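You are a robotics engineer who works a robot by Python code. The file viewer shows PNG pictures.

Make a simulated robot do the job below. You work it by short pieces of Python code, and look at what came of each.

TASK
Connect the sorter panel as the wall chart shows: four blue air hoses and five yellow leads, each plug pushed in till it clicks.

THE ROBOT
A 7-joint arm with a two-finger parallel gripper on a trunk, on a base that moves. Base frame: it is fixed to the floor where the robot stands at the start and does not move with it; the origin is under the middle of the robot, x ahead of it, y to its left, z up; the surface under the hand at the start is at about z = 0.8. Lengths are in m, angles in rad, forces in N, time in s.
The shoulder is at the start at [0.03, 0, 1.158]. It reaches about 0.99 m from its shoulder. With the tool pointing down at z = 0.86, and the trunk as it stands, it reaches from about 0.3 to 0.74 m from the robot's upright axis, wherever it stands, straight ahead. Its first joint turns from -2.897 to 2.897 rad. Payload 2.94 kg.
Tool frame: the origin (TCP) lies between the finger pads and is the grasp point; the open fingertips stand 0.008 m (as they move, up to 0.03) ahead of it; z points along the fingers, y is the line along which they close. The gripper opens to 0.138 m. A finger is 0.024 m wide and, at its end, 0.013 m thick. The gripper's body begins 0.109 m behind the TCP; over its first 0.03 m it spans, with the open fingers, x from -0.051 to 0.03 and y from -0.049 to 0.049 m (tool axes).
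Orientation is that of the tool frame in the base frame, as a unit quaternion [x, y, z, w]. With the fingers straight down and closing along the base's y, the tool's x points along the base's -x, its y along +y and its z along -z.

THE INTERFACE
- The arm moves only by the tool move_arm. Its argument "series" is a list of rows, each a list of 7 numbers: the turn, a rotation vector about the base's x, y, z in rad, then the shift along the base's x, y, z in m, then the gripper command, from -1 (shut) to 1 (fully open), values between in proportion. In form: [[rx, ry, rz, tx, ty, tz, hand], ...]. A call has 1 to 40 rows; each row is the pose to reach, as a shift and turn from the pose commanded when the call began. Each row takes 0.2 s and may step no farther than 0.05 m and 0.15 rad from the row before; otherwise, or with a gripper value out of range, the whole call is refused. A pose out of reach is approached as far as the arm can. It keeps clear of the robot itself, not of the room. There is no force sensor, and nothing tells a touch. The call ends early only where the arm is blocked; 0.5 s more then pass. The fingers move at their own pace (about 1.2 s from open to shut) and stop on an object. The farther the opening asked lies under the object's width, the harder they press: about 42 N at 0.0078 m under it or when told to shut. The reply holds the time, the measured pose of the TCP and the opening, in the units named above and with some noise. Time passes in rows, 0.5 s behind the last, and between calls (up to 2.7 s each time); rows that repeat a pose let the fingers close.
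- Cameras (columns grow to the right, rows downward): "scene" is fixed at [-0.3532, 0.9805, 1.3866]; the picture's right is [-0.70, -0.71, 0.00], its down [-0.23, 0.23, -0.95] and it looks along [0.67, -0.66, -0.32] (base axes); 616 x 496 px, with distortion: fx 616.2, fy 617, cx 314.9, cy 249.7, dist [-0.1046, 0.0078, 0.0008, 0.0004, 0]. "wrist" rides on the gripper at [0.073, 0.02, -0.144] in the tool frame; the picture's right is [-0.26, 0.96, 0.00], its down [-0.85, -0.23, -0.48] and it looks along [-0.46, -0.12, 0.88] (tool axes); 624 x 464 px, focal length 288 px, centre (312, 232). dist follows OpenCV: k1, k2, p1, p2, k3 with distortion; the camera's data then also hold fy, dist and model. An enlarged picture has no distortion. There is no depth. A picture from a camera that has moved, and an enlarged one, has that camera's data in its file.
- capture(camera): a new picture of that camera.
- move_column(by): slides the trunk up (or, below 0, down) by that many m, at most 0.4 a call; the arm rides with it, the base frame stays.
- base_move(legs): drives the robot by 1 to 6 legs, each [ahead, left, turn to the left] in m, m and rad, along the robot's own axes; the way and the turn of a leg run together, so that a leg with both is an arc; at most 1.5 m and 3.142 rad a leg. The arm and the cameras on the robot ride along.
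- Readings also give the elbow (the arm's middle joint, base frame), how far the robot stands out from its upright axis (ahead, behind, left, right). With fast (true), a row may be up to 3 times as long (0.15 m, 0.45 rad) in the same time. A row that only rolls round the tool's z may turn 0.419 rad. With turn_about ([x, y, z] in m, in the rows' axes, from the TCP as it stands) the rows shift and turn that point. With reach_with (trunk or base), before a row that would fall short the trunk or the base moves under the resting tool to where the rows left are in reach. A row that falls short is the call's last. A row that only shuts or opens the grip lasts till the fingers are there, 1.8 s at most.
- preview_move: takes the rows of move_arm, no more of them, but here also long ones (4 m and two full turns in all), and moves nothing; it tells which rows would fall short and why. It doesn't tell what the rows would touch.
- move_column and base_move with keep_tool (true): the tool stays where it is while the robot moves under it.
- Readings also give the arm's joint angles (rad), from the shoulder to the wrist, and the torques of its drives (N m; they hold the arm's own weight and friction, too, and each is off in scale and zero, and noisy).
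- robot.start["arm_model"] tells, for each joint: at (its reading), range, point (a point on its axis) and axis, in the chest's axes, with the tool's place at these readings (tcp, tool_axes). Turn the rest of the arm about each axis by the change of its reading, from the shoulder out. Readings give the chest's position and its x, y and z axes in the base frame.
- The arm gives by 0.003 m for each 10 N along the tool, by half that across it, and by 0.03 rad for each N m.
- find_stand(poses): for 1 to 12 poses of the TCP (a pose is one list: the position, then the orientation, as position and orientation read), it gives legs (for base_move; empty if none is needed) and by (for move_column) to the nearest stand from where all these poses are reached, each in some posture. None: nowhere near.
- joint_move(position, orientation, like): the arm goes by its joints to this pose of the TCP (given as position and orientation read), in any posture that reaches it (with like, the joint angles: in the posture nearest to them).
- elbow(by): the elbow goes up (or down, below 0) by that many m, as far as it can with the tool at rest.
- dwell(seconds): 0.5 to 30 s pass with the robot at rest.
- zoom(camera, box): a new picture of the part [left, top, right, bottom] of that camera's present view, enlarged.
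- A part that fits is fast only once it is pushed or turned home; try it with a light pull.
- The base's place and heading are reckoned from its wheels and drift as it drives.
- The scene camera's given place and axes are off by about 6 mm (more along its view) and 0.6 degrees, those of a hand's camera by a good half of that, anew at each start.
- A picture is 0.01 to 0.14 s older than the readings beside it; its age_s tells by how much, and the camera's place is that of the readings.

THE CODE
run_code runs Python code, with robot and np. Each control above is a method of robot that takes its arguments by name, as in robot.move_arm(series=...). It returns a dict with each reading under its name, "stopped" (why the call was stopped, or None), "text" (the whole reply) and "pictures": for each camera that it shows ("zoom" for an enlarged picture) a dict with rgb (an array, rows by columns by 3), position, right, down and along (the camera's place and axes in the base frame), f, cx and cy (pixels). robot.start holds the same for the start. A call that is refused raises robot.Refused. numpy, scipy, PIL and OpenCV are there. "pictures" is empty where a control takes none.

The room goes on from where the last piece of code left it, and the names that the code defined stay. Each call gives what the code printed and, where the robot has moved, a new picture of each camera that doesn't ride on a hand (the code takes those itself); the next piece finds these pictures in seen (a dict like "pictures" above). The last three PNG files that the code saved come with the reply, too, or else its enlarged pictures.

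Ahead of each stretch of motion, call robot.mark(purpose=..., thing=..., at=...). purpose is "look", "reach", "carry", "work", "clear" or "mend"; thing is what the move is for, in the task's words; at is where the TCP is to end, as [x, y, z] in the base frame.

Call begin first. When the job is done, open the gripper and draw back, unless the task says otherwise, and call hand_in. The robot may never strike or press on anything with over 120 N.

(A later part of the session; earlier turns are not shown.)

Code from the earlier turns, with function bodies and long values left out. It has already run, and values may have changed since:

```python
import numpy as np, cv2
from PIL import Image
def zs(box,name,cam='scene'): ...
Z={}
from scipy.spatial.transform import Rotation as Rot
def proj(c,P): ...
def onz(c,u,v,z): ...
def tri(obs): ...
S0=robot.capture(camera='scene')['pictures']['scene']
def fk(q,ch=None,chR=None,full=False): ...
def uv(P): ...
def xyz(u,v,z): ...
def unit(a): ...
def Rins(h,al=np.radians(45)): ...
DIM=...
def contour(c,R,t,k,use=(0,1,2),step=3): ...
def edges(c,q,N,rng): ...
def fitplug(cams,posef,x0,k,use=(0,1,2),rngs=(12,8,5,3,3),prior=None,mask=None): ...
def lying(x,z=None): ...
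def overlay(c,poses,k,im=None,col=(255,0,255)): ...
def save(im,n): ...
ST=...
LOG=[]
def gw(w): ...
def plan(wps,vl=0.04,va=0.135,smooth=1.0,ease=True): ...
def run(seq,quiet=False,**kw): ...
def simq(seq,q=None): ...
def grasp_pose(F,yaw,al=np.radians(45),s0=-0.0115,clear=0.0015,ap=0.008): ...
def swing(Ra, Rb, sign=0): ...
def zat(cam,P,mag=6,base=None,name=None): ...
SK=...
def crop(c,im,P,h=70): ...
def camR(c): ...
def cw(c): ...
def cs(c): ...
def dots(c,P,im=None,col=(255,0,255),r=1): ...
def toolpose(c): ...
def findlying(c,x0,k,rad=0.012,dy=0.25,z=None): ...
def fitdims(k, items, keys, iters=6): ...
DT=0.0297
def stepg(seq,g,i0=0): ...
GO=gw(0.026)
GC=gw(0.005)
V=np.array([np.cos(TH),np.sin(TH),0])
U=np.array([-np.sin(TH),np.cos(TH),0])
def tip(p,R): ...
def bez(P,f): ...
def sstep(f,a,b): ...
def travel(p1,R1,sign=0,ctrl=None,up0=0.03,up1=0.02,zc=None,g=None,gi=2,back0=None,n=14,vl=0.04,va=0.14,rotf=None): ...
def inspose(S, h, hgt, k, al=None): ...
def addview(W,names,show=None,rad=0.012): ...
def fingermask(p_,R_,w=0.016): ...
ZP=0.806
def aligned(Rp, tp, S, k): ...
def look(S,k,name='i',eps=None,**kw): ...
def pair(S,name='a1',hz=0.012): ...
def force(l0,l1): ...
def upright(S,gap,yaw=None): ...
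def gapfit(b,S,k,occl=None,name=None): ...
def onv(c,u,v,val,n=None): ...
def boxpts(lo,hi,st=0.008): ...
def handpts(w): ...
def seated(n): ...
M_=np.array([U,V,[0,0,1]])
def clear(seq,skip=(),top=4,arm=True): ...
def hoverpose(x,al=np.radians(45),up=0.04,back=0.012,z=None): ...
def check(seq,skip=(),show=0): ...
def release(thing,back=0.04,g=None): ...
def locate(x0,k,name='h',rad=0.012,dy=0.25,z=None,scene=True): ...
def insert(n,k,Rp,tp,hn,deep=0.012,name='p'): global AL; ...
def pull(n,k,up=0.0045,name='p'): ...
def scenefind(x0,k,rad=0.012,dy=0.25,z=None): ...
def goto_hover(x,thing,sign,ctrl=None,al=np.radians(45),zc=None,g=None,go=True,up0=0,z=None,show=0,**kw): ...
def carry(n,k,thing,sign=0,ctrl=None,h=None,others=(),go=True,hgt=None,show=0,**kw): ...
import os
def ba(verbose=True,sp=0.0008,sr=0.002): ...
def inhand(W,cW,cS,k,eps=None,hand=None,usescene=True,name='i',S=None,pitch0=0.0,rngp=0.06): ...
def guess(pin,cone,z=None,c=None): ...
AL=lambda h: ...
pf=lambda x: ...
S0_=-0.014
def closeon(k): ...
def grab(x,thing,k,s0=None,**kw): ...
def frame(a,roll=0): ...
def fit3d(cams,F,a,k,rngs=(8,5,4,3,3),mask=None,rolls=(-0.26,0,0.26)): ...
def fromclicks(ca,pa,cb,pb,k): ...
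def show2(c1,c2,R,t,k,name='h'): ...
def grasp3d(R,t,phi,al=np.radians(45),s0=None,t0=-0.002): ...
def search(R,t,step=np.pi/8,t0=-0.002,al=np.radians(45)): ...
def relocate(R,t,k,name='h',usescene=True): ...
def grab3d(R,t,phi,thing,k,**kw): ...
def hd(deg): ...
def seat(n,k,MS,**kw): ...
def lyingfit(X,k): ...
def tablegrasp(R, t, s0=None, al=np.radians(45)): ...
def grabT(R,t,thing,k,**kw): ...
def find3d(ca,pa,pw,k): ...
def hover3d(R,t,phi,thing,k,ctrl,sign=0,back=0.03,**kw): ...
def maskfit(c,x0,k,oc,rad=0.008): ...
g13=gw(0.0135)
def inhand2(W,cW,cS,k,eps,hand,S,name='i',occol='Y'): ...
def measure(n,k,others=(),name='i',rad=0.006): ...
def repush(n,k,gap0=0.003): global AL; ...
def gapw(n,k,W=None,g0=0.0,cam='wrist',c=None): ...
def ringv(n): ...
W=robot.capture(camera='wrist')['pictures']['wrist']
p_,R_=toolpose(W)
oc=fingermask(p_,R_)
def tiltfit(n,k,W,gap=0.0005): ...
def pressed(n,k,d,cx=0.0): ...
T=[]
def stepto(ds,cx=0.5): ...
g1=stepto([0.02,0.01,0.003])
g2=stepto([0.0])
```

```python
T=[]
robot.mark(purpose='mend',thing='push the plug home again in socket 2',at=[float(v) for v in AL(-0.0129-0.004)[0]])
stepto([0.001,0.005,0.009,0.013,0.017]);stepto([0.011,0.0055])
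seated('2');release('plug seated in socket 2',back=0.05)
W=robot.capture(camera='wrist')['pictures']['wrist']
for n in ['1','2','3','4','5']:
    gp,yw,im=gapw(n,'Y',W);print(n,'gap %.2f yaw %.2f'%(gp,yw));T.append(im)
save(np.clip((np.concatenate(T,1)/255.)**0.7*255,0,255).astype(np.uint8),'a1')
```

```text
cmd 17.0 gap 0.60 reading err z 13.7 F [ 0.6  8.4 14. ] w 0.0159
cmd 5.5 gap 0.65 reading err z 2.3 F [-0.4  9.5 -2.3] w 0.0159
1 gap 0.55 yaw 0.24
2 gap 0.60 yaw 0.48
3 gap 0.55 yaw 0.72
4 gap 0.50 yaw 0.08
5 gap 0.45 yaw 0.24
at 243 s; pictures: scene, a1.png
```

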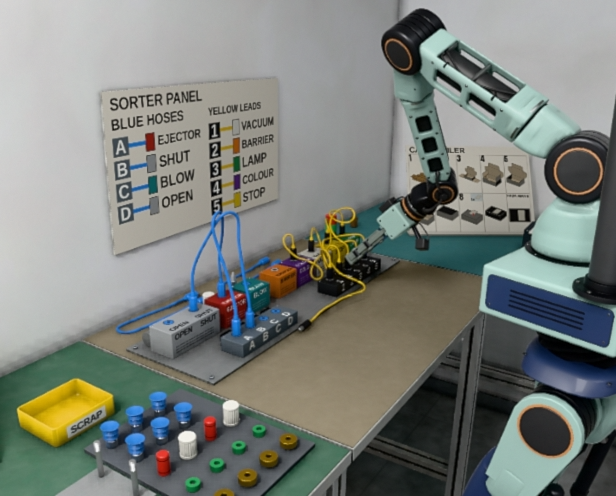

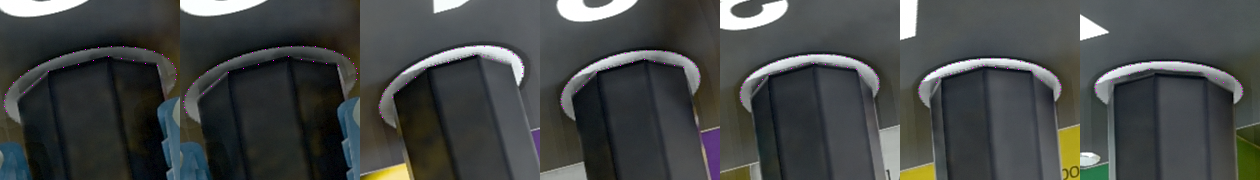

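```python
ZS=cs(zs([270,235,410,348],'a1'));os.remove('a1.png')
Xs=scenefind(guess((129,420),(176,378),c=ZS),'Y',0.01,0.21)
pg,Rg=grasp_pose(np.r_[Xs[:2],ZP],Xs[2],s0=S0_);clear([(pg,Rg,GO)],arm=False)
ctrl=[xyz(-0.19,0.49,0.96),xyz(-0.02,0.51,0.94)]
if goto_hover(Xs,'second plug of the yellow lead for 2-BARRIER',0,ctrl): X=locate(Xs,'Y',rad=0.01,dy=0.14)
```

```text
scene [0.5103 0.1541 1.8757] [0.0316 0.5321] 0.37 1.09
clear: finger-manifold -6.9@0, finger-plate -2.5@0, finger-table 1.5@0, body-plug1 34.6@0
roll 1.85
18 rows; max ik err mm 0.02 max dq 0.20 end q [-0.24  1.21 -0.57  1.46  1.26  1.44  0.38]
clear: finger-manifold 17.9@17, finger-plug2 31.7@0, finger-plug1 33.2@0, finger-plug3 33.5@0
every row is in reach
t 247.1 pos [0.524  0.1118 0.8702] err mm [0.3038 0.1866 1.2136] rot mrad [4.1051 4.8032 4.1505] w 0.0255 
 q [-0.209  1.192 -0.511  1.454  1.211  1.407  0.396] tq [0.3, -16.45, -3.18, -5.66, 0.47, 0.97, -0.03] chest [0.0011 0.0015 1.207 ]
cam-derived err [ 0.5977  0.2194 -1.1015] [2.9745 3.6568 2.8382]
wrist [0.5066 0.162  1.8757] 0.46 1.40
scene [0.5083 0.1609 1.8768] 0.34 1.08
at 247 s; pictures: scene, h.png
```

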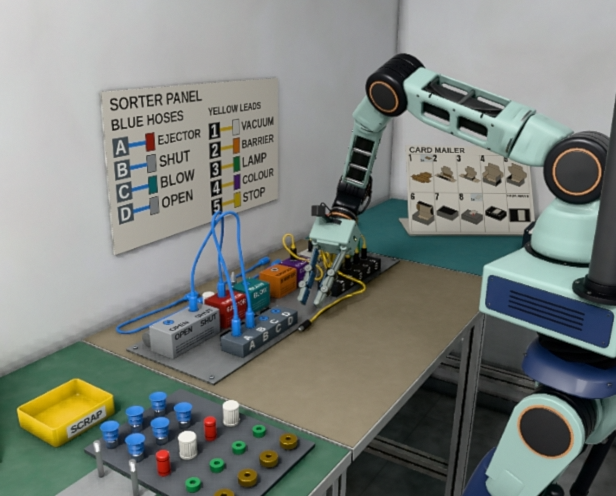

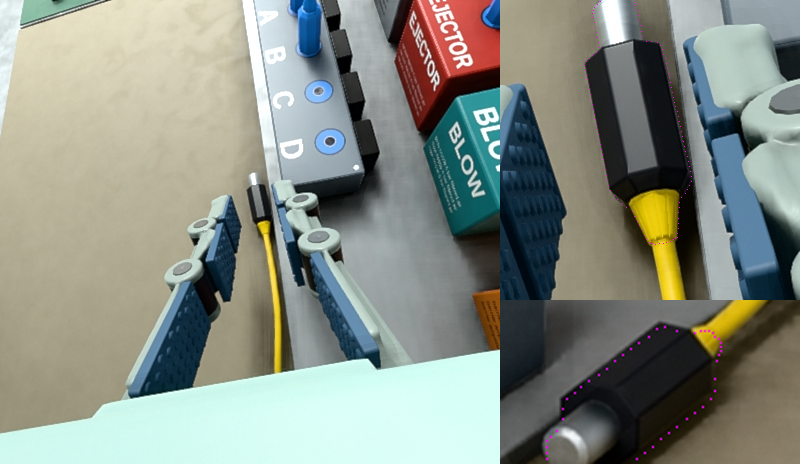

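```python
X=np.array([0.5068,0.1615,1.876])
pd=np.array([np.cos(X[2]),np.sin(X[2]),0]);pn=np.array([-pd[1],pd[0],0])
pg,Rg=grasp_pose(np.r_[X[:2],ZP],X[2],s0=S0_);pp=pg-0.021*pd+[0,0,0.004];pe=pp+0.03*pn-[0,0,0.003]
seq=stepg(plan([(pp+[0,0,0.02],Rg,0),(pp,Rg,0)],vl=0.013,smooth=0.4),g13)
seq+=[(pp+f*0.03*pn-[0,0,0.003*(f>0.8)],Rg,g13) for f in(0.1,0.35,0.65,0.9,1)]
c=clear(seq,arm=False)
if c>0.001:
    robot.mark(purpose='work',thing="draw the yellow plug away from the plate's edge to make room for the finger",at=[float(v) for v in pe])
    run(seq+[(pe,Rg,gw(0.028))],quiet=True)
    X=locate(X+np.r_[0.02*pn[:2],-0.1],'Y',rad=0.012,dy=0.35)
```

```text
clear: finger-plate 1.5@4, finger-table 2.5@8, finger-manifold 6.3@2, body-plug1 29.7@4
cam-derived err [-0.6277  0.2024 -1.0552] [ 4.4201  0.3198 -1.5904]
wrist [0.4868 0.1573 1.9111] 0.45 1.32
scene [0.4917 0.1486 1.8948] 0.67 1.22
at 250 s; pictures: scene, h.png
```

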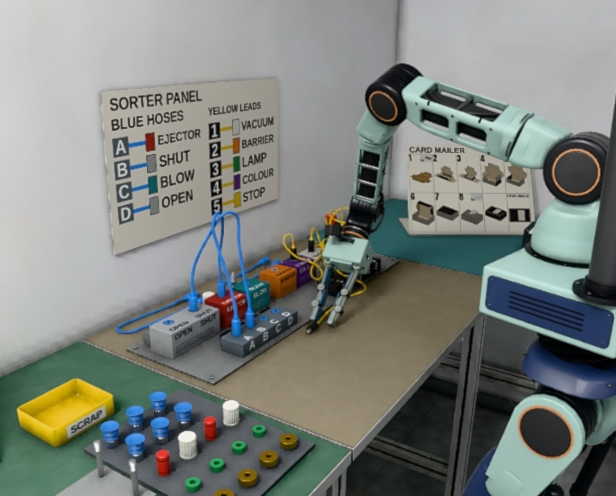

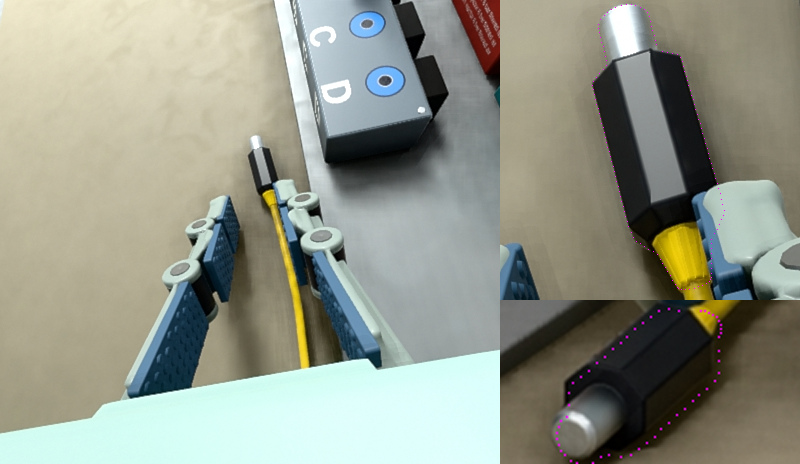

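```python
X=np.array([0.4875,0.157,1.905]);Rq,tq=lying(X,0.8068)
pg,Rg,ST['hand'],t0=tablegrasp(Rq,tq)
a=unit(np.r_[Rq[:2,0],0]);pg2=pg-0.0025*Rg[:,1];g=ST['g']
d=(pg2-ST['p'])@a;pm_=pg2-d*a+[0,0,0.001]
seq=[(pm_,Rg,g),(pm_+0.15*d*a,Rg,g),(pm_+0.55*d*a,Rg,g),(pg2-0.1*d*a,Rg,g),(pg2,Rg,g)];c=clear(seq,arm=False)
robot.mark(purpose='reach',thing='second plug of the yellow lead for 2-BARRIER',at=[float(v) for v in pg2])
run(seq,quiet=True);w=closeon('Y');save(ST['gimg'],'g')
if 0.0145<w<0.0178:
    MS=carry('BARRIER','Y','second plug of the yellow lead to the BARRIER socket',0,ctrl=[xyz(0.02,0.51,0.94),xyz(-0.01,0.68,0.99),xyz(-0.09,0.71,0.95)],others=['BLOW'],show=6)
```

```text
clear: finger-plate -1.5@0, finger-table 1.3@3, finger-manifold 7.8@3, body-plug1 40.2@0
grip width 0.0159 cam-derived err [ 0.0923 -0.6956 -0.7549]
roll -1.81
19 rows; max ik err mm 0.04 max dq 0.25 end q [-0.61  1.03 -0.72  1.88  2.39  0.68 -2.09]
[[-0.2333  1.1974 -0.4842  1.5439  1.2298  1.3377  0.2961  0.0037]
 [-0.3381  0.8371 -0.5492  1.7499  1.2851  1.0627 -0.2443  0.007 ]
 [-0.364   0.8149 -0.5202  1.7468  1.5661  0.6757 -1.0701  0.025 ]
 [-0.6064  1.0341 -0.7203  1.8776  2.3912  0.6814 -2.09    0.0057]]
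clear: finger-plate 14.4@0, finger-manifold 14.9@0, finger-table 16.4@0, finger-rearY 28.2@18
every row is in reach
t 255.9 pos [0.684  0.0613 0.9166] err mm [ 1.9032 -1.3403  0.2185] rot mrad [-1.1732  2.185  -6.3718] w 0.0159 
 q [-0.55   1.    -0.648  1.869  2.398  0.63  -2.15 ] tq [0.28, -14.88, -5.15, -6.7, 0.47, 0.55, 0.08] chest [ 0.0002 -0.0008  1.2078]
cam-derived err [-1.0136  0.2975 -1.1128] [-1.2068  5.2369 -4.6586]
BARRIER [-2.3177 -0.4907] 0.0094 0.03 0.93 True
BLOW [-2.0853 -1.6578] 0.0094 0.03 0.88 True
eps [ 0.372   0.1893  0.8497  0.4936 -1.024   0.0344]
in-hand change [  0.    0.    0.5 -40.    0. ] [ -0.1269  -0.0767   0.458  -39.5847  -1.0993]
tip-socket (u,v,z) mm [-0.8589 -1.1201  8.0694] tilt (u,v) mrad [  1.5767 -43.8286]
at 256 s; pictures: scene, g.png, w.png, i.png
```

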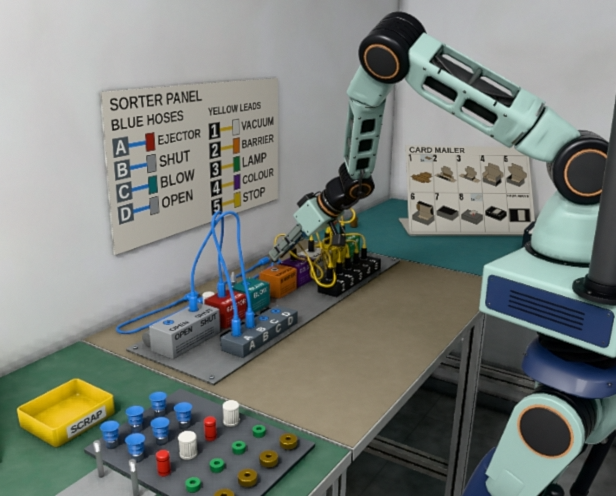

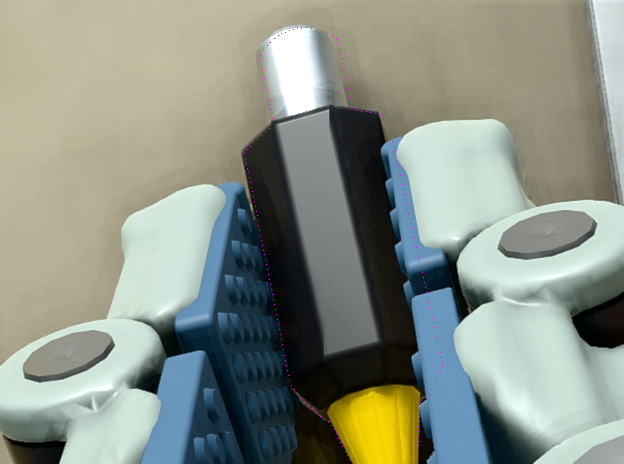

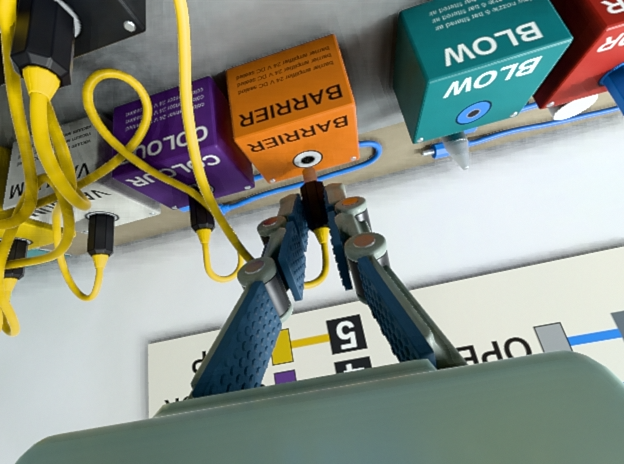

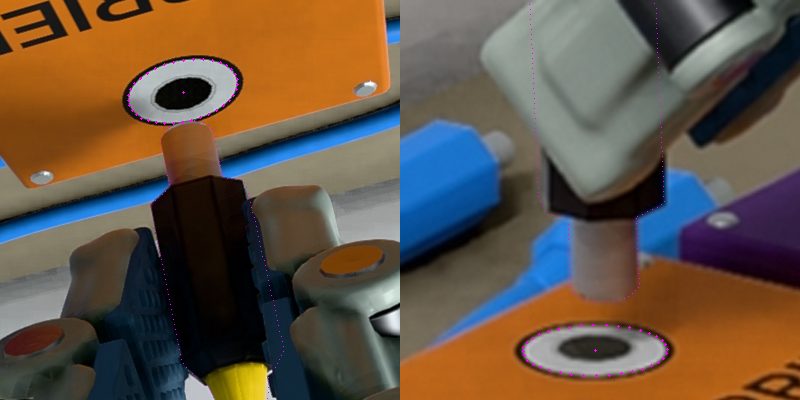

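```python
def seat(n,k,MS,up=0.003,**kw):
    d=insert(n,k,*MS,**kw);W=robot.capture(camera='wrist')['pictures']['wrist'];g1=gapw(n,k,W)[0]
    if d<0.003:
        pull(n,k,up=up);W=robot.capture(camera='wrist')['pictures']['wrist'];print('gap pushed %.2f pulled %.2f'%(g1,gapw(n,k,W)[0]))
        a=np.array(Image.open('p1.png'));b=np.array(Image.open('p2.png'));os.remove('p1.png');os.remove('p2.png');save(np.concatenate([a[30:330],b[30:330]],0),'p')
seat('BARRIER','Y',MS)
```

```text
cam-derived err [-1.3631 -0.4345 10.9282] [  2.5393 -19.7446  -1.8018]
push force [-2.4151  6.391  10.1536] tool above seat mm -1.1 w 0.0159
cam-derived err [-0.8254  0.9415 -2.9523] [-5.3076  0.44   -1.8392]
pull force [-1.694   3.9074 -5.5259] tool above seat mm 0.0
gap pushed 0.05 pulled 0.30
at 259 s; pictures: scene, p.png
```

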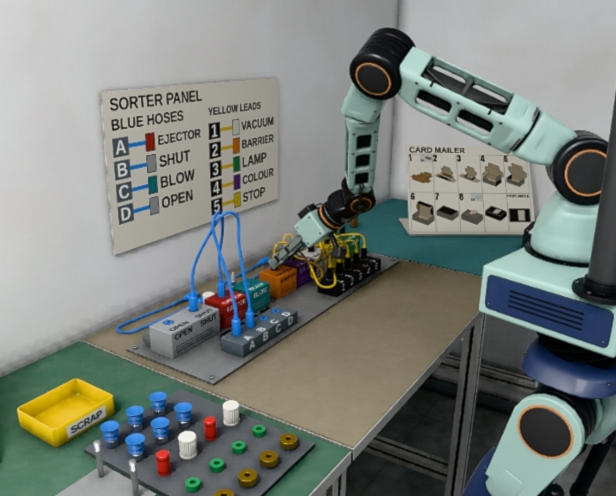

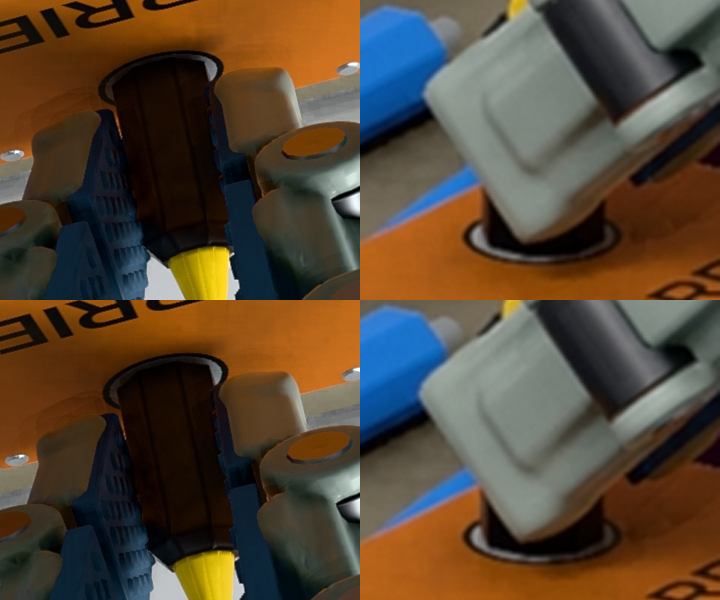

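```python
seated('BARRIER');release('plug seated in the BARRIER socket',back=0.06)
def topfit(n,k,N_=4):
    S=SK[n];cs_=[zat('scene',S+[0,0,0.02],6,S0) for i in range(N_)];c=dict(cs_[0]);c['rgb']=np.mean([x['rgb'] for x in cs_],0).astype(np.uint8);c=cs(c)
    R0,t0=upright(S,0);d=unit(np.r_[(c['position']-S)[:2],0]);l=np.array([-d[1],d[0],0]);best=None
    for yaw in(0,0.2,0.4,0.6):
        pf=lambda x:(Rot.from_rotvec(d*x[1]).as_matrix()@R0@Rot.from_euler('x',x[3]).as_matrix(),t0+l*x[0]+[0,0,x[2]])
        mask=lambda c,M,q:1.0*(M[:,0]<-0.002)
        x,e=fitplug([c],pf,[0,0,0.0005,yaw],k,use=(0,2),rngs=(4,3,2),mask=mask,prior=lambda x:np.r_[x[0]/0.002,x[1]/0.1,x[2]/0.002,(x[3]-yaw)/0.1])
        R,t=pf(x);M,N,I=contour(c,R,t,k,(0,2));q=proj(c,M@R.T+t);ee,w=edges(c,q,N,3);sc=(w*mask(c,M,q)*np.exp(-0.5*((ee-q)**2).sum(1))).sum()
        if best is None or sc>best[0]: best=(sc,x)
    print(n,'lateral %.2f tilt %.0f height %.2f'%tuple(best[1][:3]*1e3))
    u0,v0=proj(c,S);s=5*((S-c['position'])@c['along'])/1.45;A=np.array([[s,0,110-s*u0],[0,s,560-s*v0]])
    im=cv2.warpAffine(c['rgb'],A,(220,620),flags=cv2.INTER_CUBIC);return np.clip((im/255.)**0.65*255,0,255).astype(np.uint8)
save(np.concatenate([topfit(n,'Y') for n in '12345'],1),'a1')
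```

```text
1 lateral 1.02 tilt 47 height -0.47
2 lateral 0.10 tilt 21 height -0.12
3 lateral -0.12 tilt 24 height 0.64
4 lateral -0.13 tilt 3 height 0.52
5 lateral 0.01 tilt 7 height 1.07
at 261 s; pictures: scene, a1.png
```

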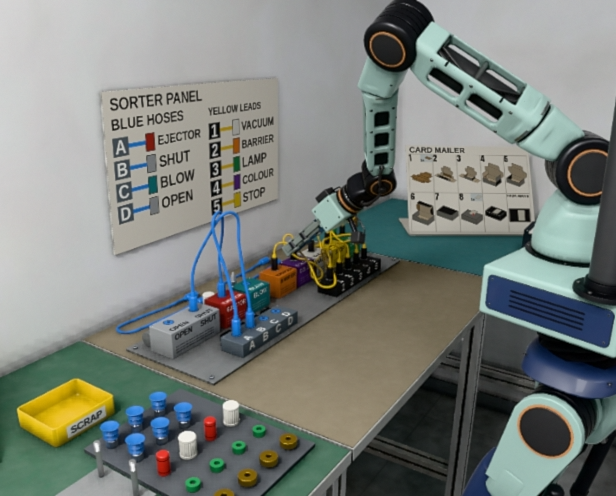

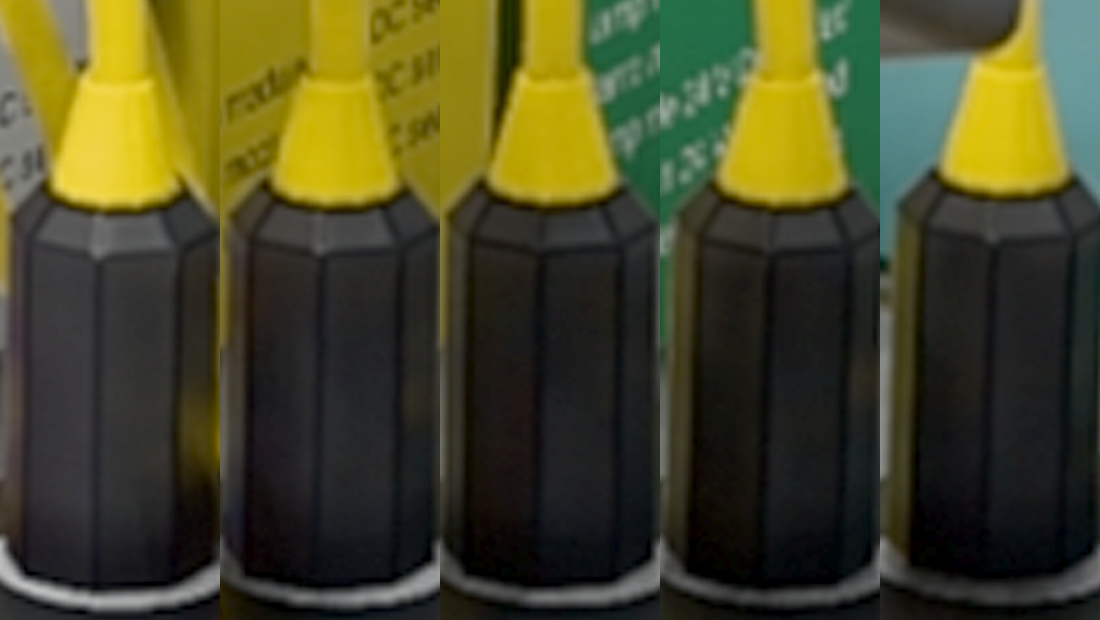

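```python
save(Z['r3']['rgb'],'a1');save(Z['r4']['rgb'],'a2')
W=robot.capture(camera='wrist')['pictures']['wrist'];save(W['rgb'],'w')
```

```text
at 261 s; pictures: a1.png, a2.png, w.png
```

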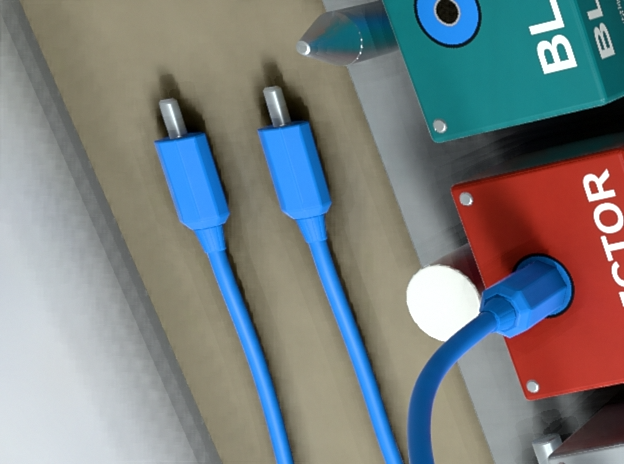

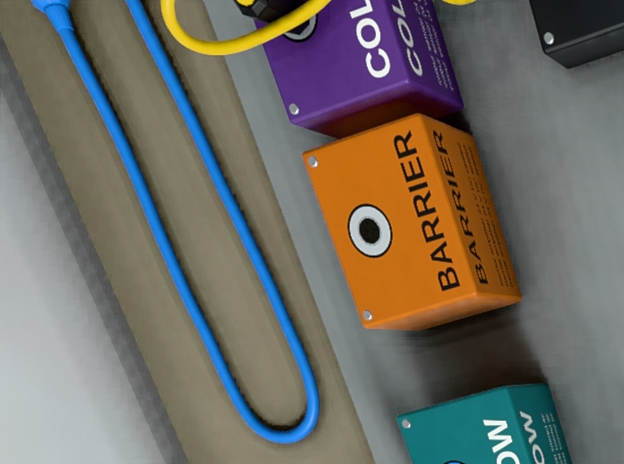

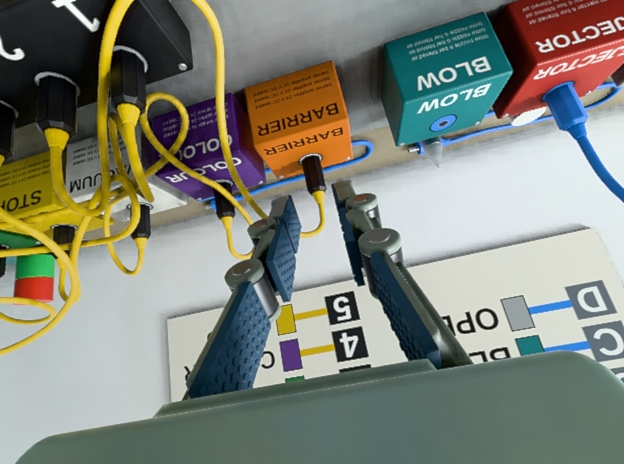

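```python
c=Z['r3'];RP={}
for n,(p,q) in dict(H3w=((168,101),(216,250)),H3f=((272,88),(317,240))).items():
    x,e,sc=findlying(c,guess(p,q,c=c),'B',0.004,0.07);RP[n]=x;print(n,x,uv(np.r_[x[:2],ZP]),'dir',uv(np.array([np.cos(x[2]),np.sin(x[2]),0])),e,sc)
E=cs(Z['e'])
for n,(p,q) in dict(H4w=((477,133),(420,162)),H4f=((531,147),(480,168))).items():
    x=guess(p,q,c=E);x[2]=-1.22;x=scenefind(x,'B',0.008,0.14);RP[n]=x;print(n,x,'dir',uv(np.array([np.cos(x[2]),np.sin(x[2]),0])))
c=Z['r4']
print('H4 line',[uv(onz(c,*p,0.8005))[:2] for p in[(68,28),(130,175),(190,305),(250,420),(282,437),(312,405),(270,285),(200,140),(135,5)]])
print('edge',[uv(onz(c,*p,0.7975))[:2] for p in[(0,35),(190,462)]],'wall',[uv(onz(c,*p,0.7975))[:2] for p in[(0,75),(168,462)]],'plate',uv(onz(c,373,462,0.8015)))
c=Z['r3'];print('nozzle',tri([(c,303,47),(E,300,199)]),uv(tri([(c,303,47),(E,300,199)])[0]),'cap',uv(tri([(c,444,303),(E,185,303)])[0]))
print('plate',uv(onz(c,495,462,0.8015)),'edge',uv(onz(c,222,462,0.7975)))
for n in ['H3f','H4w','H4f']:
  for mis in (0,0.12):
    x=RP[n];pg,Rg=grasp_pose(np.r_[x[:2],ZP],x[2]+mis,s0=S0_);wr=pg-0.272*Rg[:,2];print(n,mis,'wrist',uv(wr),end=' ');clear([(pg,Rg,GO)],arm=False,top=5)
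```

```text
H3w [ 0.8099  0.2264 -1.4435] [0.0326 0.8403 0.806 ] dir [-0.9943 -0.1064  0.    ] 0.22310871564379559 1.6767213344573975
H3f [ 0.7701  0.2213 -1.4428] [0.0368 0.8004 0.806 ] dir [-0.9944 -0.1057  0.    ] 0.3064022676312983 1.6396799087524414
scene [ 0.8855 -0.0622 -1.2877] [-0.2657  0.847 ] 0.29 1.32
H4w [ 0.8855 -0.0622 -1.2877] dir [-0.9988  0.0492  0.    ]
scene [ 0.8484 -0.0715 -1.207 ] [-0.2662  0.8087] 1.02 0.64
H4f [ 0.8484 -0.0715 -1.207 ] dir [-0.9916  0.1295  0.    ]
H4 line [array([-0.2237,  0.8451]), array([-0.1616,  0.845 ]), array([-0.1008,  0.8419]), array([-0.0416,  0.8349]), array([-0.0294,  0.8204]), array([-0.0404,  0.7959]), array([-0.0986,  0.7933]), array([-0.1654,  0.8004]), array([-0.2225,  0.8064])]
edge [array([-0.232 ,  0.8842]), array([-0.0298,  0.8833])] wall [array([-0.2179,  0.8936]), array([-0.0328,  0.8967])] plate [-0.0058  0.773   0.8015]
nozzle (array([0.7135, 0.1849, 0.8814]), [0.00012969184240602862, 0.0001296918424062804]) [0.0146 0.7369 0.8814] cap [0.0993 0.7372 0.8563]
plate [0.1696 0.7719 0.8015] edge [0.1508 0.8845 0.7975]
H3f 0 wrist [0.2628 0.8245 1.0213] clear: finger-table 1.5@0, finger-plate 6.7@0, body-wall 6.9@0, finger-cap 16.5@0, finger-nozzle 37.9@0
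H3f 0.12 wrist [0.2641 0.7972 1.0213] clear: finger-table 1.5@0, finger-plate 4.1@0, finger-cap 7.4@0, body-wall 33.8@0, finger-nozzle 35.5@0
H4w 0 wrist [-0.0387  0.8358  1.0213] clear: body-wall -4.7@0, finger-table 1.5@0, finger-wall 7.0@0, finger-plate 43.8@0, body-rearY 76.1@0
H4w 0.12 wrist [-0.0416  0.8087  1.0213] clear: finger-table 1.5@0, body-wall 11.0@0, finger-wall 14.6@0, finger-plate 39.6@0, body-rearY 62.0@0
H4f 0 wrist [-0.0408  0.7793  1.0213] clear: finger-table 1.5@0, finger-plate 8.0@0, body-plugBARRIER 34.3@0, body-rearY 34.7@0, finger-rearY 38.0@0
H4f 0.12 wrist [-0.0459  0.7525  1.0213] clear: finger-table 1.5@0, finger-plate 7.2@0, body-plugBARRIER 23.8@0, body-plugCOLOUR 24.1@0, body-rearY 27.4@0
at 261 s; pictures: 725_zoom.png, 726_zoom.png
```

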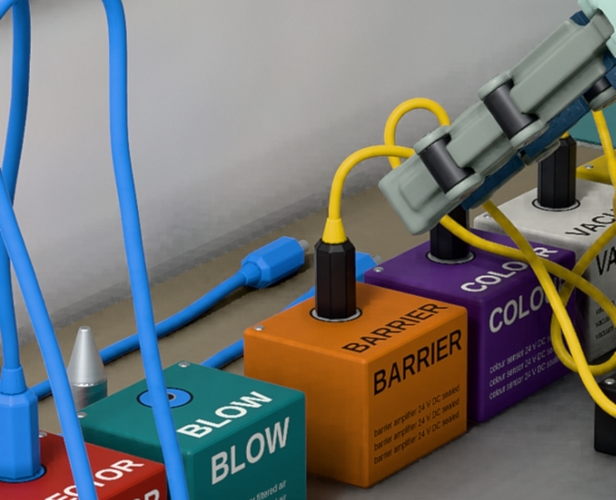

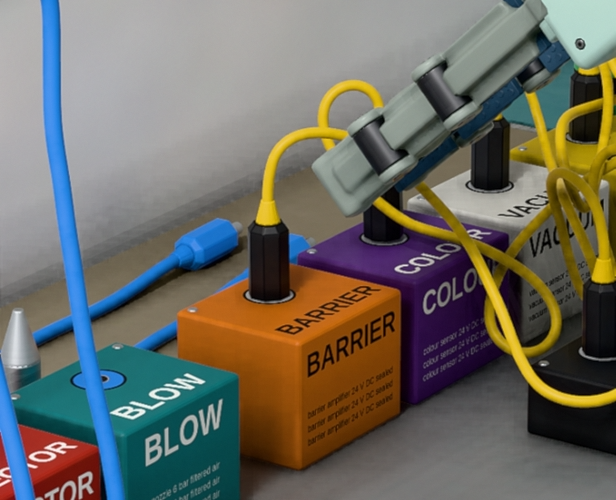

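```python
def bendpose(P,tilt,h=None,zc=0.7972):
    R=Rins(V if h is None else h,np.pi/2-tilt);low=np.r_[P[:2],zc];T=low-0.012*R[:,0]
    return T-DT*R[:,2],R
PB=xyz(-0.0285,0.817,0.8005);pg,Rg=bendpose(PB,np.radians(26));print(uv(tip(pg,Rg)),Rg[:,0]);clear([(pg,Rg,GO)],top=6,arm=False)
ph=pg-0.045*Rg[:,2]
seq=travel(ph,Rg,0,ctrl=[xyz(-0.04,0.66,0.95),xyz(-0.029,0.76,0.95)],up0=0,up1=0,vl=0.03)
if check(seq+[(pg,Rg,GO)],show=3):
    robot.mark(purpose='reach',thing='bend of the blue hose behind the panel, for C-BLOW',at=[float(v) for v in pg]);run(seq)
    W=robot.capture(camera='wrist')['pictures']['wrist'];c=cw(zat('wrist',PB,3,W));save(W['rgb'],'w');save(dots(c,[PB,PB+0.013*U,PB-0.013*U],r=2),'a1')
```

```text
[-0.0285  0.8278  0.8025] [-0.8743 -0.2083 -0.4384]
clear: finger-table -0.8@0, finger-nozzle 26.5@0, body-nozzle 32.0@0, finger-plate 35.7@0, body-plugBARRIER 36.0@0, finger-wall 52.4@0
11 rows; max ik err mm 0.12 max dq 0.34 end q [-0.5   1.5  -0.82  0.81  1.2   0.7  -0.53]
[[-0.6391  0.903  -0.7108  2.0403  2.4319  0.6837 -2.2042  0.0112]
 [-0.5622  0.8639 -0.5365  1.7417  1.7652  0.3478 -1.5625  0.1157]
 [-0.6157  1.1648 -0.7371  1.317   1.313   0.5705 -0.8688  0.0332]
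 [-0.5569  1.359  -0.8     1.0182  1.217   0.6884 -0.6344  0.009 ]]
clear: finger-table -0.8@10, finger-nozzle 17.1@6, finger-plugBARRIER 29.4@2, body-nozzle 32.0@10
every row is in reach
t 263.1 pos [0.7801 0.1566 0.8694] err mm [ 0.1002  0.0754 -0.2004] rot mrad [-3.9222 -1.48   -2.4149] w 0.0258 
 q [-0.511  1.325 -0.682  1.012  1.073  0.632 -0.588] tq [0.41, -19.19, -5.04, -8.33, 0.28, -0.54, -0.01] chest [-0.0005 -0.0001  1.2086]
at 263 s; pictures: scene, w.png, a1.png
```

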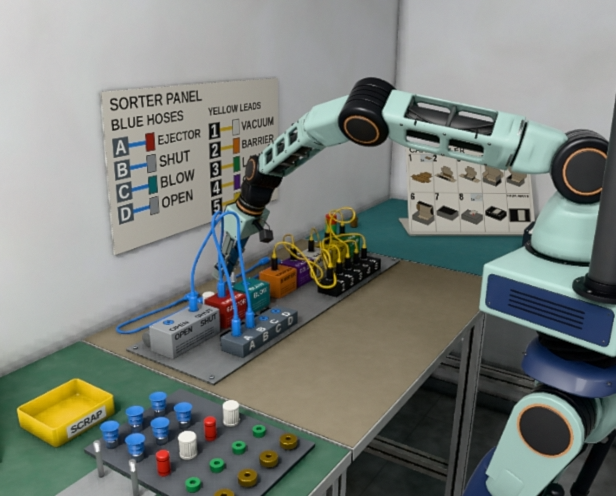

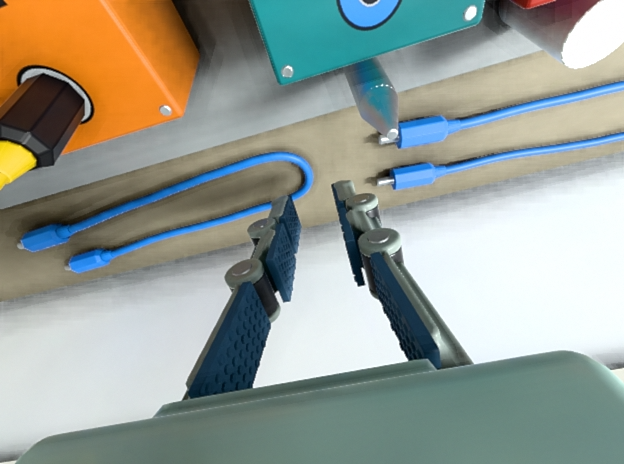

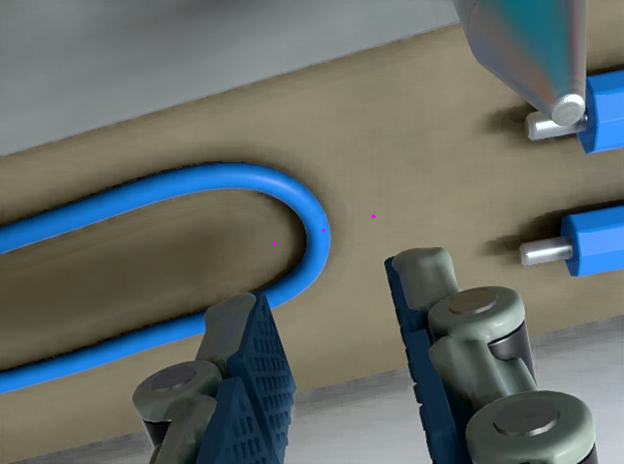

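```python
Pa=onz(c,315,222,0.8005);print(uv(Pa))
PB=Pa-0.003*V;pg,Rg=bendpose(PB,np.radians(26),zc=0.7978);g=gw(0.022)
seq=stepg(plan([(pg-0.016*Rg[:,2],Rg,0),(pg,Rg,0)],vl=0.013,smooth=0.4),g)
run(seq);r=run([(pg,Rg,-1.0)])
W=robot.capture(camera='wrist')['pictures']['wrist'];zat('wrist',PB,3,W,'a1');
```

```text
[-0.0297  0.8139  0.8005]
t 264.5 pos [0.7934 0.1591 0.8302] err mm [-0.1372  0.598   0.4454] rot mrad [-3.9222 -1.48   -2.4149] w 0.0216 
 q [-0.466  1.445 -0.684  0.848  1.052  0.639 -0.513] tq [0.06, -18.64, -4.41, -7.56, 0.21, -0.53, -0.04] chest [-0.0008 -0.0002  1.2087]
t 265.6 pos [0.7937 0.159  0.83  ] err mm [0.1628 0.498  0.2454] rot mrad [-2.4337 -1.305  -0.0333] w 0.0033 
 q [-0.464  1.447 -0.682  0.845  1.052  0.639 -0.515] tq [0.02, -18.31, -4.72, -7.68, 0.2, -0.59, 0.01] chest [-0.001  -0.0001  1.2086]
at 266 s; pictures: scene, a1.png
```

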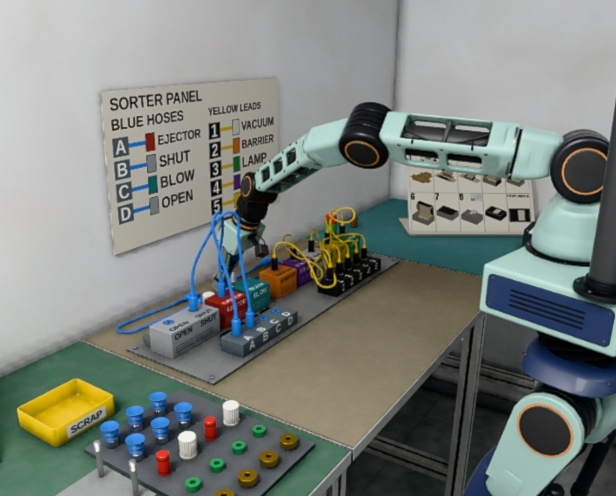

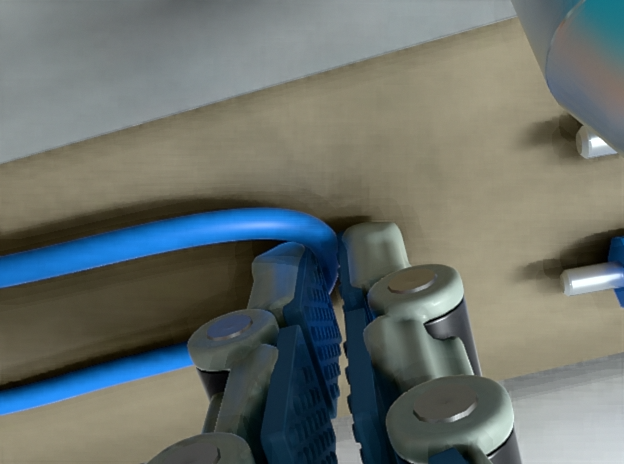

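```python
R1=Rins(V,np.radians(52));T1=xyz(-0.04,0.76,1.21);p1=T1-DT*R1[:,2]
seq=travel(p1,R1,0,ctrl=[xyz(-0.045,0.82,0.95),xyz(-0.05,0.80,1.12)],up0=0.02,up1=0,vl=0.03)
if check(seq,show=5):
    robot.mark(purpose='carry',thing='blue hose from behind the panel to the front table',at=[float(v) for v in xyz(0.1,0.42,0.83)]);r=run(seq)
    zs([170,120,360,290],'a1')
```

```text
16 rows; max ik err mm 0.01 max dq 0.06 end q [-0.74  0.65 -0.93  1.35  0.87  0.8  -0.58]
[[-0.4701  1.4139 -0.6814  0.8785  1.0531  0.6424 -0.5282  0.0054]
 [-0.5347  1.1107 -0.7163  1.1333  1.0361  0.6741 -0.6257  0.0044]
 [-0.6219  0.8554 -0.8165  1.2653  0.9611  0.7492 -0.6192  0.0027]
 [-0.741   0.6531 -0.9266  1.35    0.8662  0.7971 -0.5785  0.0013]]
clear: finger-table 14.0@0, finger-nozzle 27.2@0, finger-plate 37.8@0, body-plugBARRIER 38.7@0
every row is in reach
t 272.2 pos [0.7323 0.1334 1.2322] err mm [ 1.5078  0.4202 -1.2039] rot mrad [-2.3637  0.3386  0.691 ] w 0.0027 
 q [-0.747  0.658 -0.941  1.351  0.878  0.803 -0.586] tq [0.0, -13.84, -5.23, -10.77, 0.38, -0.84, 0.01] chest [-0.0001  0.      1.2081]
at 272 s; pictures: scene, a1.png
```

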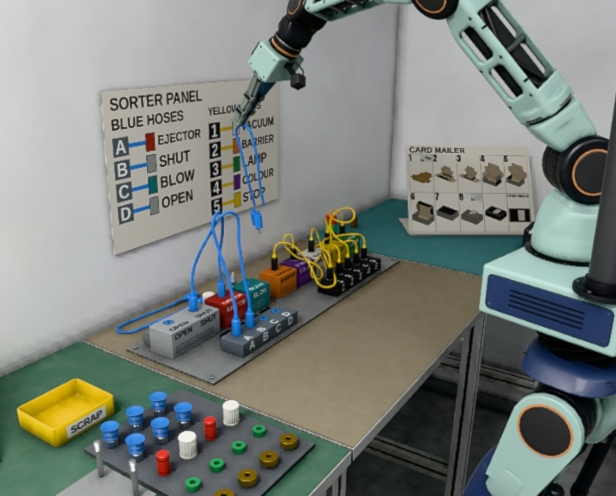

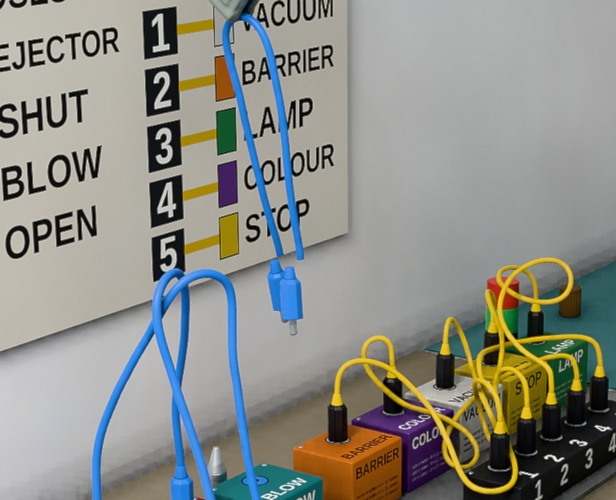

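```python
def laydown(pre,u0,v0,tilt,R_mid=None):
    pe,Re=bendpose(xyz(u0+0.27,v0,0),tilt,zc=0.7995);Te=tip(pe,Re);sw=swing(ST['R'],Re,0);wps=[]
    for i,T in enumerate(pre):
        R=sw((i+1)/len(pre));wps.append((T-DT*R[:,2],R,ST['g']))
    for an in np.radians([68,55,42,30,18,8]):
        T=Te+U*(-0.27+0.255*np.cos(an)+0.015*(1-an/1.2))+[0,0,0.255*np.sin(an)];wps.append((T-DT*Re[:,2],Re,ST['g']))
    wps.append((pe,Re,ST['g']))
    return stepg(plan(wps,vl=0.03,smooth=1.2),ST['g']),pe
seq,pe=laydown([xyz(-0.03,0.6,1.22),xyz(-0.02,0.45,1.19),xyz(-0.01,0.42,1.11)],-0.1,0.42,np.radians(26))
if check(seq,show=7):
    robot.mark(purpose='carry',thing='blue hose from behind the panel to the front table',at=[float(v) for v in pe]);r=run(seq)
    ZS=cs(zs([270,280,430,409],'a1'))
```

```text
28 rows; max ik err mm 0.29 max dq 0.55 end q [-1.62  1.14 -0.83  2.31  2.42  0.53 -1.4 ]
[[-0.7849  0.6179 -0.9573  1.4092  0.8601  0.7889 -0.5926  0.0065]
 [-1.8656  0.2606 -1.8633  2.0298  0.5557  0.6817 -0.516   0.0674]
 [-2.1397  0.3319 -2.0462  2.4622  0.7853  0.4838 -0.7368  0.0153]
 [-1.5801  0.6034 -1.0011  2.472   1.9535  0.2913 -1.3695  0.0485]]
clear: finger-table 1.5@27, finger-plate 96.8@27, finger-manifold 109.4@27, body-table 115.4@27
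every row is in reach
STOPPED t: 277.9
position: [0.5132, 0.0969, 1.2314]
orientation: [-0.111, 0.952, 0.034, 0.284]
width: 0.0056
joint angles: [-1.098, -0.105, -0.862, 2.051, -0.122, 0.579, 0.065]
joint torques: [0.54, -4.08, 0.37, -12.71, -0.03, -0.68, 0.0]
elbow: [0.0471, -0.0273, 1.5677]
joints allow a turn about the tool's z of: [2.967, -3.84]
trunk travel left (down, up): [-0.428, 0.025]
robot x, y, heading: [-0.0, -0.0011, 0.001]
stands out: [0.542, 0.283, 0.283, 0.283]
chest position: [-0.0004, -0.0, 1.2078]
chest axes: [[1.0, 0.0, 0.0002], [0.0, 1.0, 0.0001], [-0.0002, -0.0001, 1.0]]
stopped in row 10: the arm was blocked; the commanded pose is now the measured one
at 278 s; pictures: scene, a1.png
```

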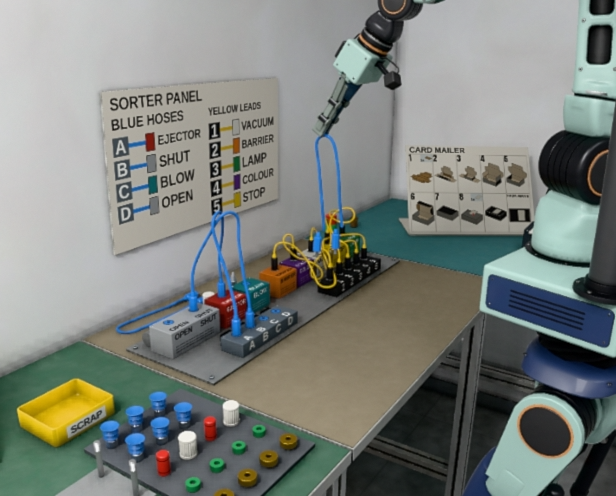

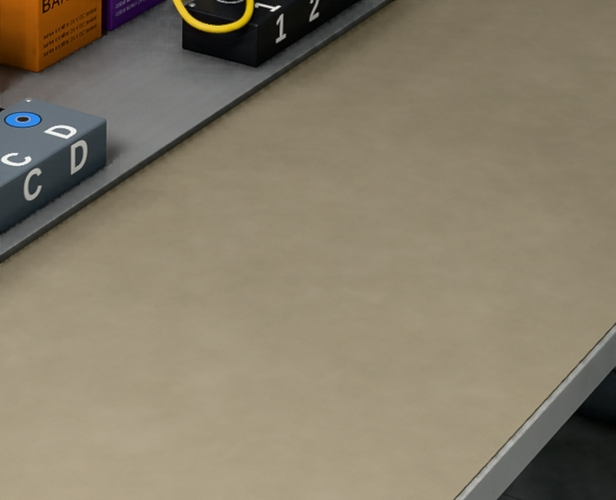

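```python
W=robot.capture(camera='wrist')['pictures']['wrist'];p_,R_=toolpose(W);print((p_-ST['pm'])*1e3,uv(tip(p_,R_)))
ST['p']=0.7*p_+0.3*ST['pm'];ST['R']=R_;ST['g']=-1.0
Q=simq(seq[:12],np.array(LOG[-2]['joint angles']))
for i in range(5,12): print(i+1,uv(tip(*seq[i][:2])),Q[i,:4].round(2),'elbow',fk(Q[i,:7],full=True)[2][3].round(2))
def laydown(pre,u0,v0,tilt):
    pe,Re=bendpose(xyz(u0+0.27,v0,0),tilt,zc=0.7995);Te=tip(pe,Re);wps=[]
    for T,t in pre:
        R=Rins(V,np.radians(90-t));wps.append((T-DT*R[:,2],R,ST['g']))
    t0=np.radians(pre[-1][1])
    for an in np.radians([68,55,42,30,18,8]):
        R=Rins(V,np.pi/2-(tilt+(t0-tilt)*an/1.25))
        T=Te+U*(-0.27+0.255*np.cos(an)+0.015*(1-an/1.2))+[0,0,0.255*np.sin(an)];wps.append((T-DT*R[:,2],R,ST['g']))
    wps.append((pe,Re,ST['g']))
    return stepg(plan(wps,vl=0.025,smooth=1.2),ST['g']),pe
seq,pe=laydown([(xyz(-0.01,0.49,1.15),18),(xyz(-0.005,0.45,1.09),8)],-0.1,0.44,np.radians(22))
ok=check(seq,show=3)
print([fk(q[:7],full=True)[2][3].round(2) for q in simq(seq)[::3]])
```

```text
[-0.4272  0.5973 -0.2252] [-0.024   0.5376  1.2063]
6 [-0.0298  0.5984  1.2161] [-1.31  0.24 -1.29  1.87] elbow [0.09 0.08 1.56]
7 [-0.0279  0.5693  1.2128] [-1.6   0.19 -1.56  1.95] elbow [0.06 0.07 1.56]
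8 [-0.026   0.5403  1.2078] [-1.86  0.26 -1.86  2.03] elbow [0.04 0.09 1.56]
9 [-0.0241  0.5117  1.2017] [-2.    0.33 -2.04  2.11] elbow [0.01 0.11 1.55]
10 [-0.022   0.4846  1.1937] [-2.09  0.4  -2.15  2.18] elbow [-0.01  0.12  1.55]
11 [-0.0196  0.4615  1.1811] [-2.15  0.44 -2.22  2.25] elbow [-0.02  0.13  1.54]
12 [-0.0167  0.4444  1.1617] [-2.18  0.46 -2.23  2.31] elbow [-0.03  0.13  1.54]
22 rows; max ik err mm 0.02 max dq 0.09 end q [-0.81  0.82 -0.06  2.22  0.58 -0.27 -0.05]
[[-1.1034 -0.0833 -0.8689  2.0466 -0.0962  0.6204  0.0488  0.0062]
 [-1.0832  0.0562 -0.8832  2.0463  0.0723  0.7806 -0.071   0.0104]
 [-1.016   0.1942 -0.8421  2.1116  0.2214  0.7522 -0.1898  0.0076]
 [-1.0347  0.2815 -0.7645  2.1944  0.3327  0.5792 -0.1901  0.0041]
 [-1.0898  0.3777 -0.657   2.2449  0.4475  0.3925 -0.1372  0.0062]
 [-1.0316  0.5109 -0.4494  2.2633  0.5916  0.169  -0.1436  0.0158]
 [-0.8804  0.6798 -0.1795  2.2487  0.6226 -0.1004 -0.1055  0.0185]
 [-0.8116  0.8216 -0.0624  2.2193  0.5822 -0.2735 -0.0469  0.0034]]
clear: finger-table 1.5@21, finger-plate 76.0@21, finger-manifold 88.7@19, finger-plugB 119.7@17
every row is in reach
[array([ 0.05, -0.02,  1.57]), array([0.07, 0.02, 1.57]), array([0.1 , 0.06, 1.56]), array([0.11, 0.09, 1.55]), array([0.12, 0.13, 1.53]), array([0.15, 0.17, 1.51]), array([0.2 , 0.19, 1.47]), array([0.23, 0.21, 1.43])]
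at 283 s; pictures: scene
```

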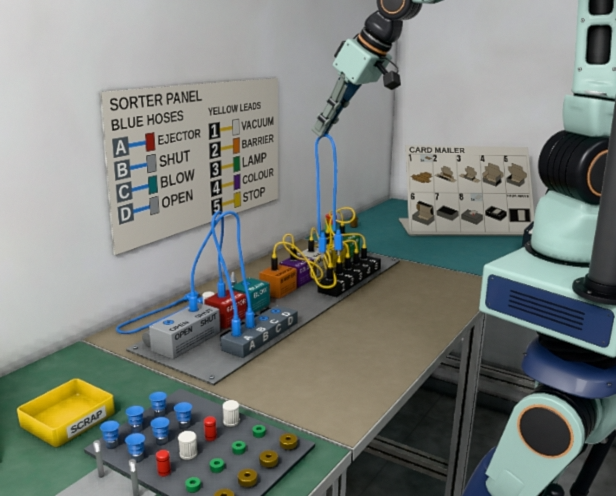

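```python
def laydown(pre,u0,v0,tilt,L=0.25):
    pe,Re=bendpose(xyz(u0+L+0.015,v0,0),tilt,zc=0.7995);Te=tip(pe,Re);wps=[]
    for T,t in pre:
        R=Rins(V,np.radians(90-t));wps.append((T-DT*R[:,2],R,ST['g']))
    t0=np.radians(pre[-1][1])
    for an in np.radians([78,62,46,32,19,8]):
        R=Rins(V,np.pi/2-(tilt+(t0-tilt)*an/1.45))
        T=Te+U*(-L-0.015+L*np.cos(an)+0.015*(1-an/1.4))+[0,0,L*np.sin(an)];wps.append((T-DT*R[:,2],R,ST['g']))
    wps.append((pe,Re,ST['g']))
    return stepg(plan(wps,vl=0.025,smooth=1.2),ST['g']),pe
seq,pe=laydown([(xyz(-0.04,0.49,1.16),18),(xyz(-0.06,0.445,1.095),8)],-0.07,0.43,np.radians(18))
if check(seq) and min(fk(q[:7],full=True)[2][3][0] for q in simq(seq))>0.04:
    robot.mark(purpose='carry',thing='blue hose from behind the panel to the front table',at=[float(v) for v in pe]);r=run(seq)
    ZS=cs(zs([250,280,410,409],'a1'))
```

```text
25 rows; max ik err mm 0.02 max dq 0.08 end q [-0.93  0.82 -0.15  2.16  0.65 -0.12 -0.05]
clear: finger-table 1.5@24, finger-plate 85.3@24, finger-manifold 98.1@22, body-table 127.8@24
every row is in reach
STOPPED t: 287.3
position: [0.4978, 0.0855, 1.2119]
orientation: [-0.112, 0.967, 0.026, 0.229]
width: 0.0056
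joint angles: [-1.094, -0.059, -0.901, 2.033, -0.04, 0.679, -0.023]
joint torques: [-0.07, -3.65, -0.34, -11.84, 0.02, -0.61, -0.01]
elbow: [0.0533, -0.013, 1.5676]
joints allow a turn about the tool's z of: [2.967, -3.84]
trunk travel left (down, up): [-0.428, 0.025]
robot x, y, heading: [-0.0, -0.0011, 0.001]
stands out: [0.524, 0.283, 0.283, 0.283]
chest position: [-0.0, 0.0001, 1.2078]
chest axes: [[1.0, 0.0, -0.0001], [0.0, 1.0, 0.0], [0.0001, 0.0, 1.0]]
stopped in row 4: the arm was blocked; the commanded pose is now the measured one
at 287 s; pictures: scene, a1.png
```

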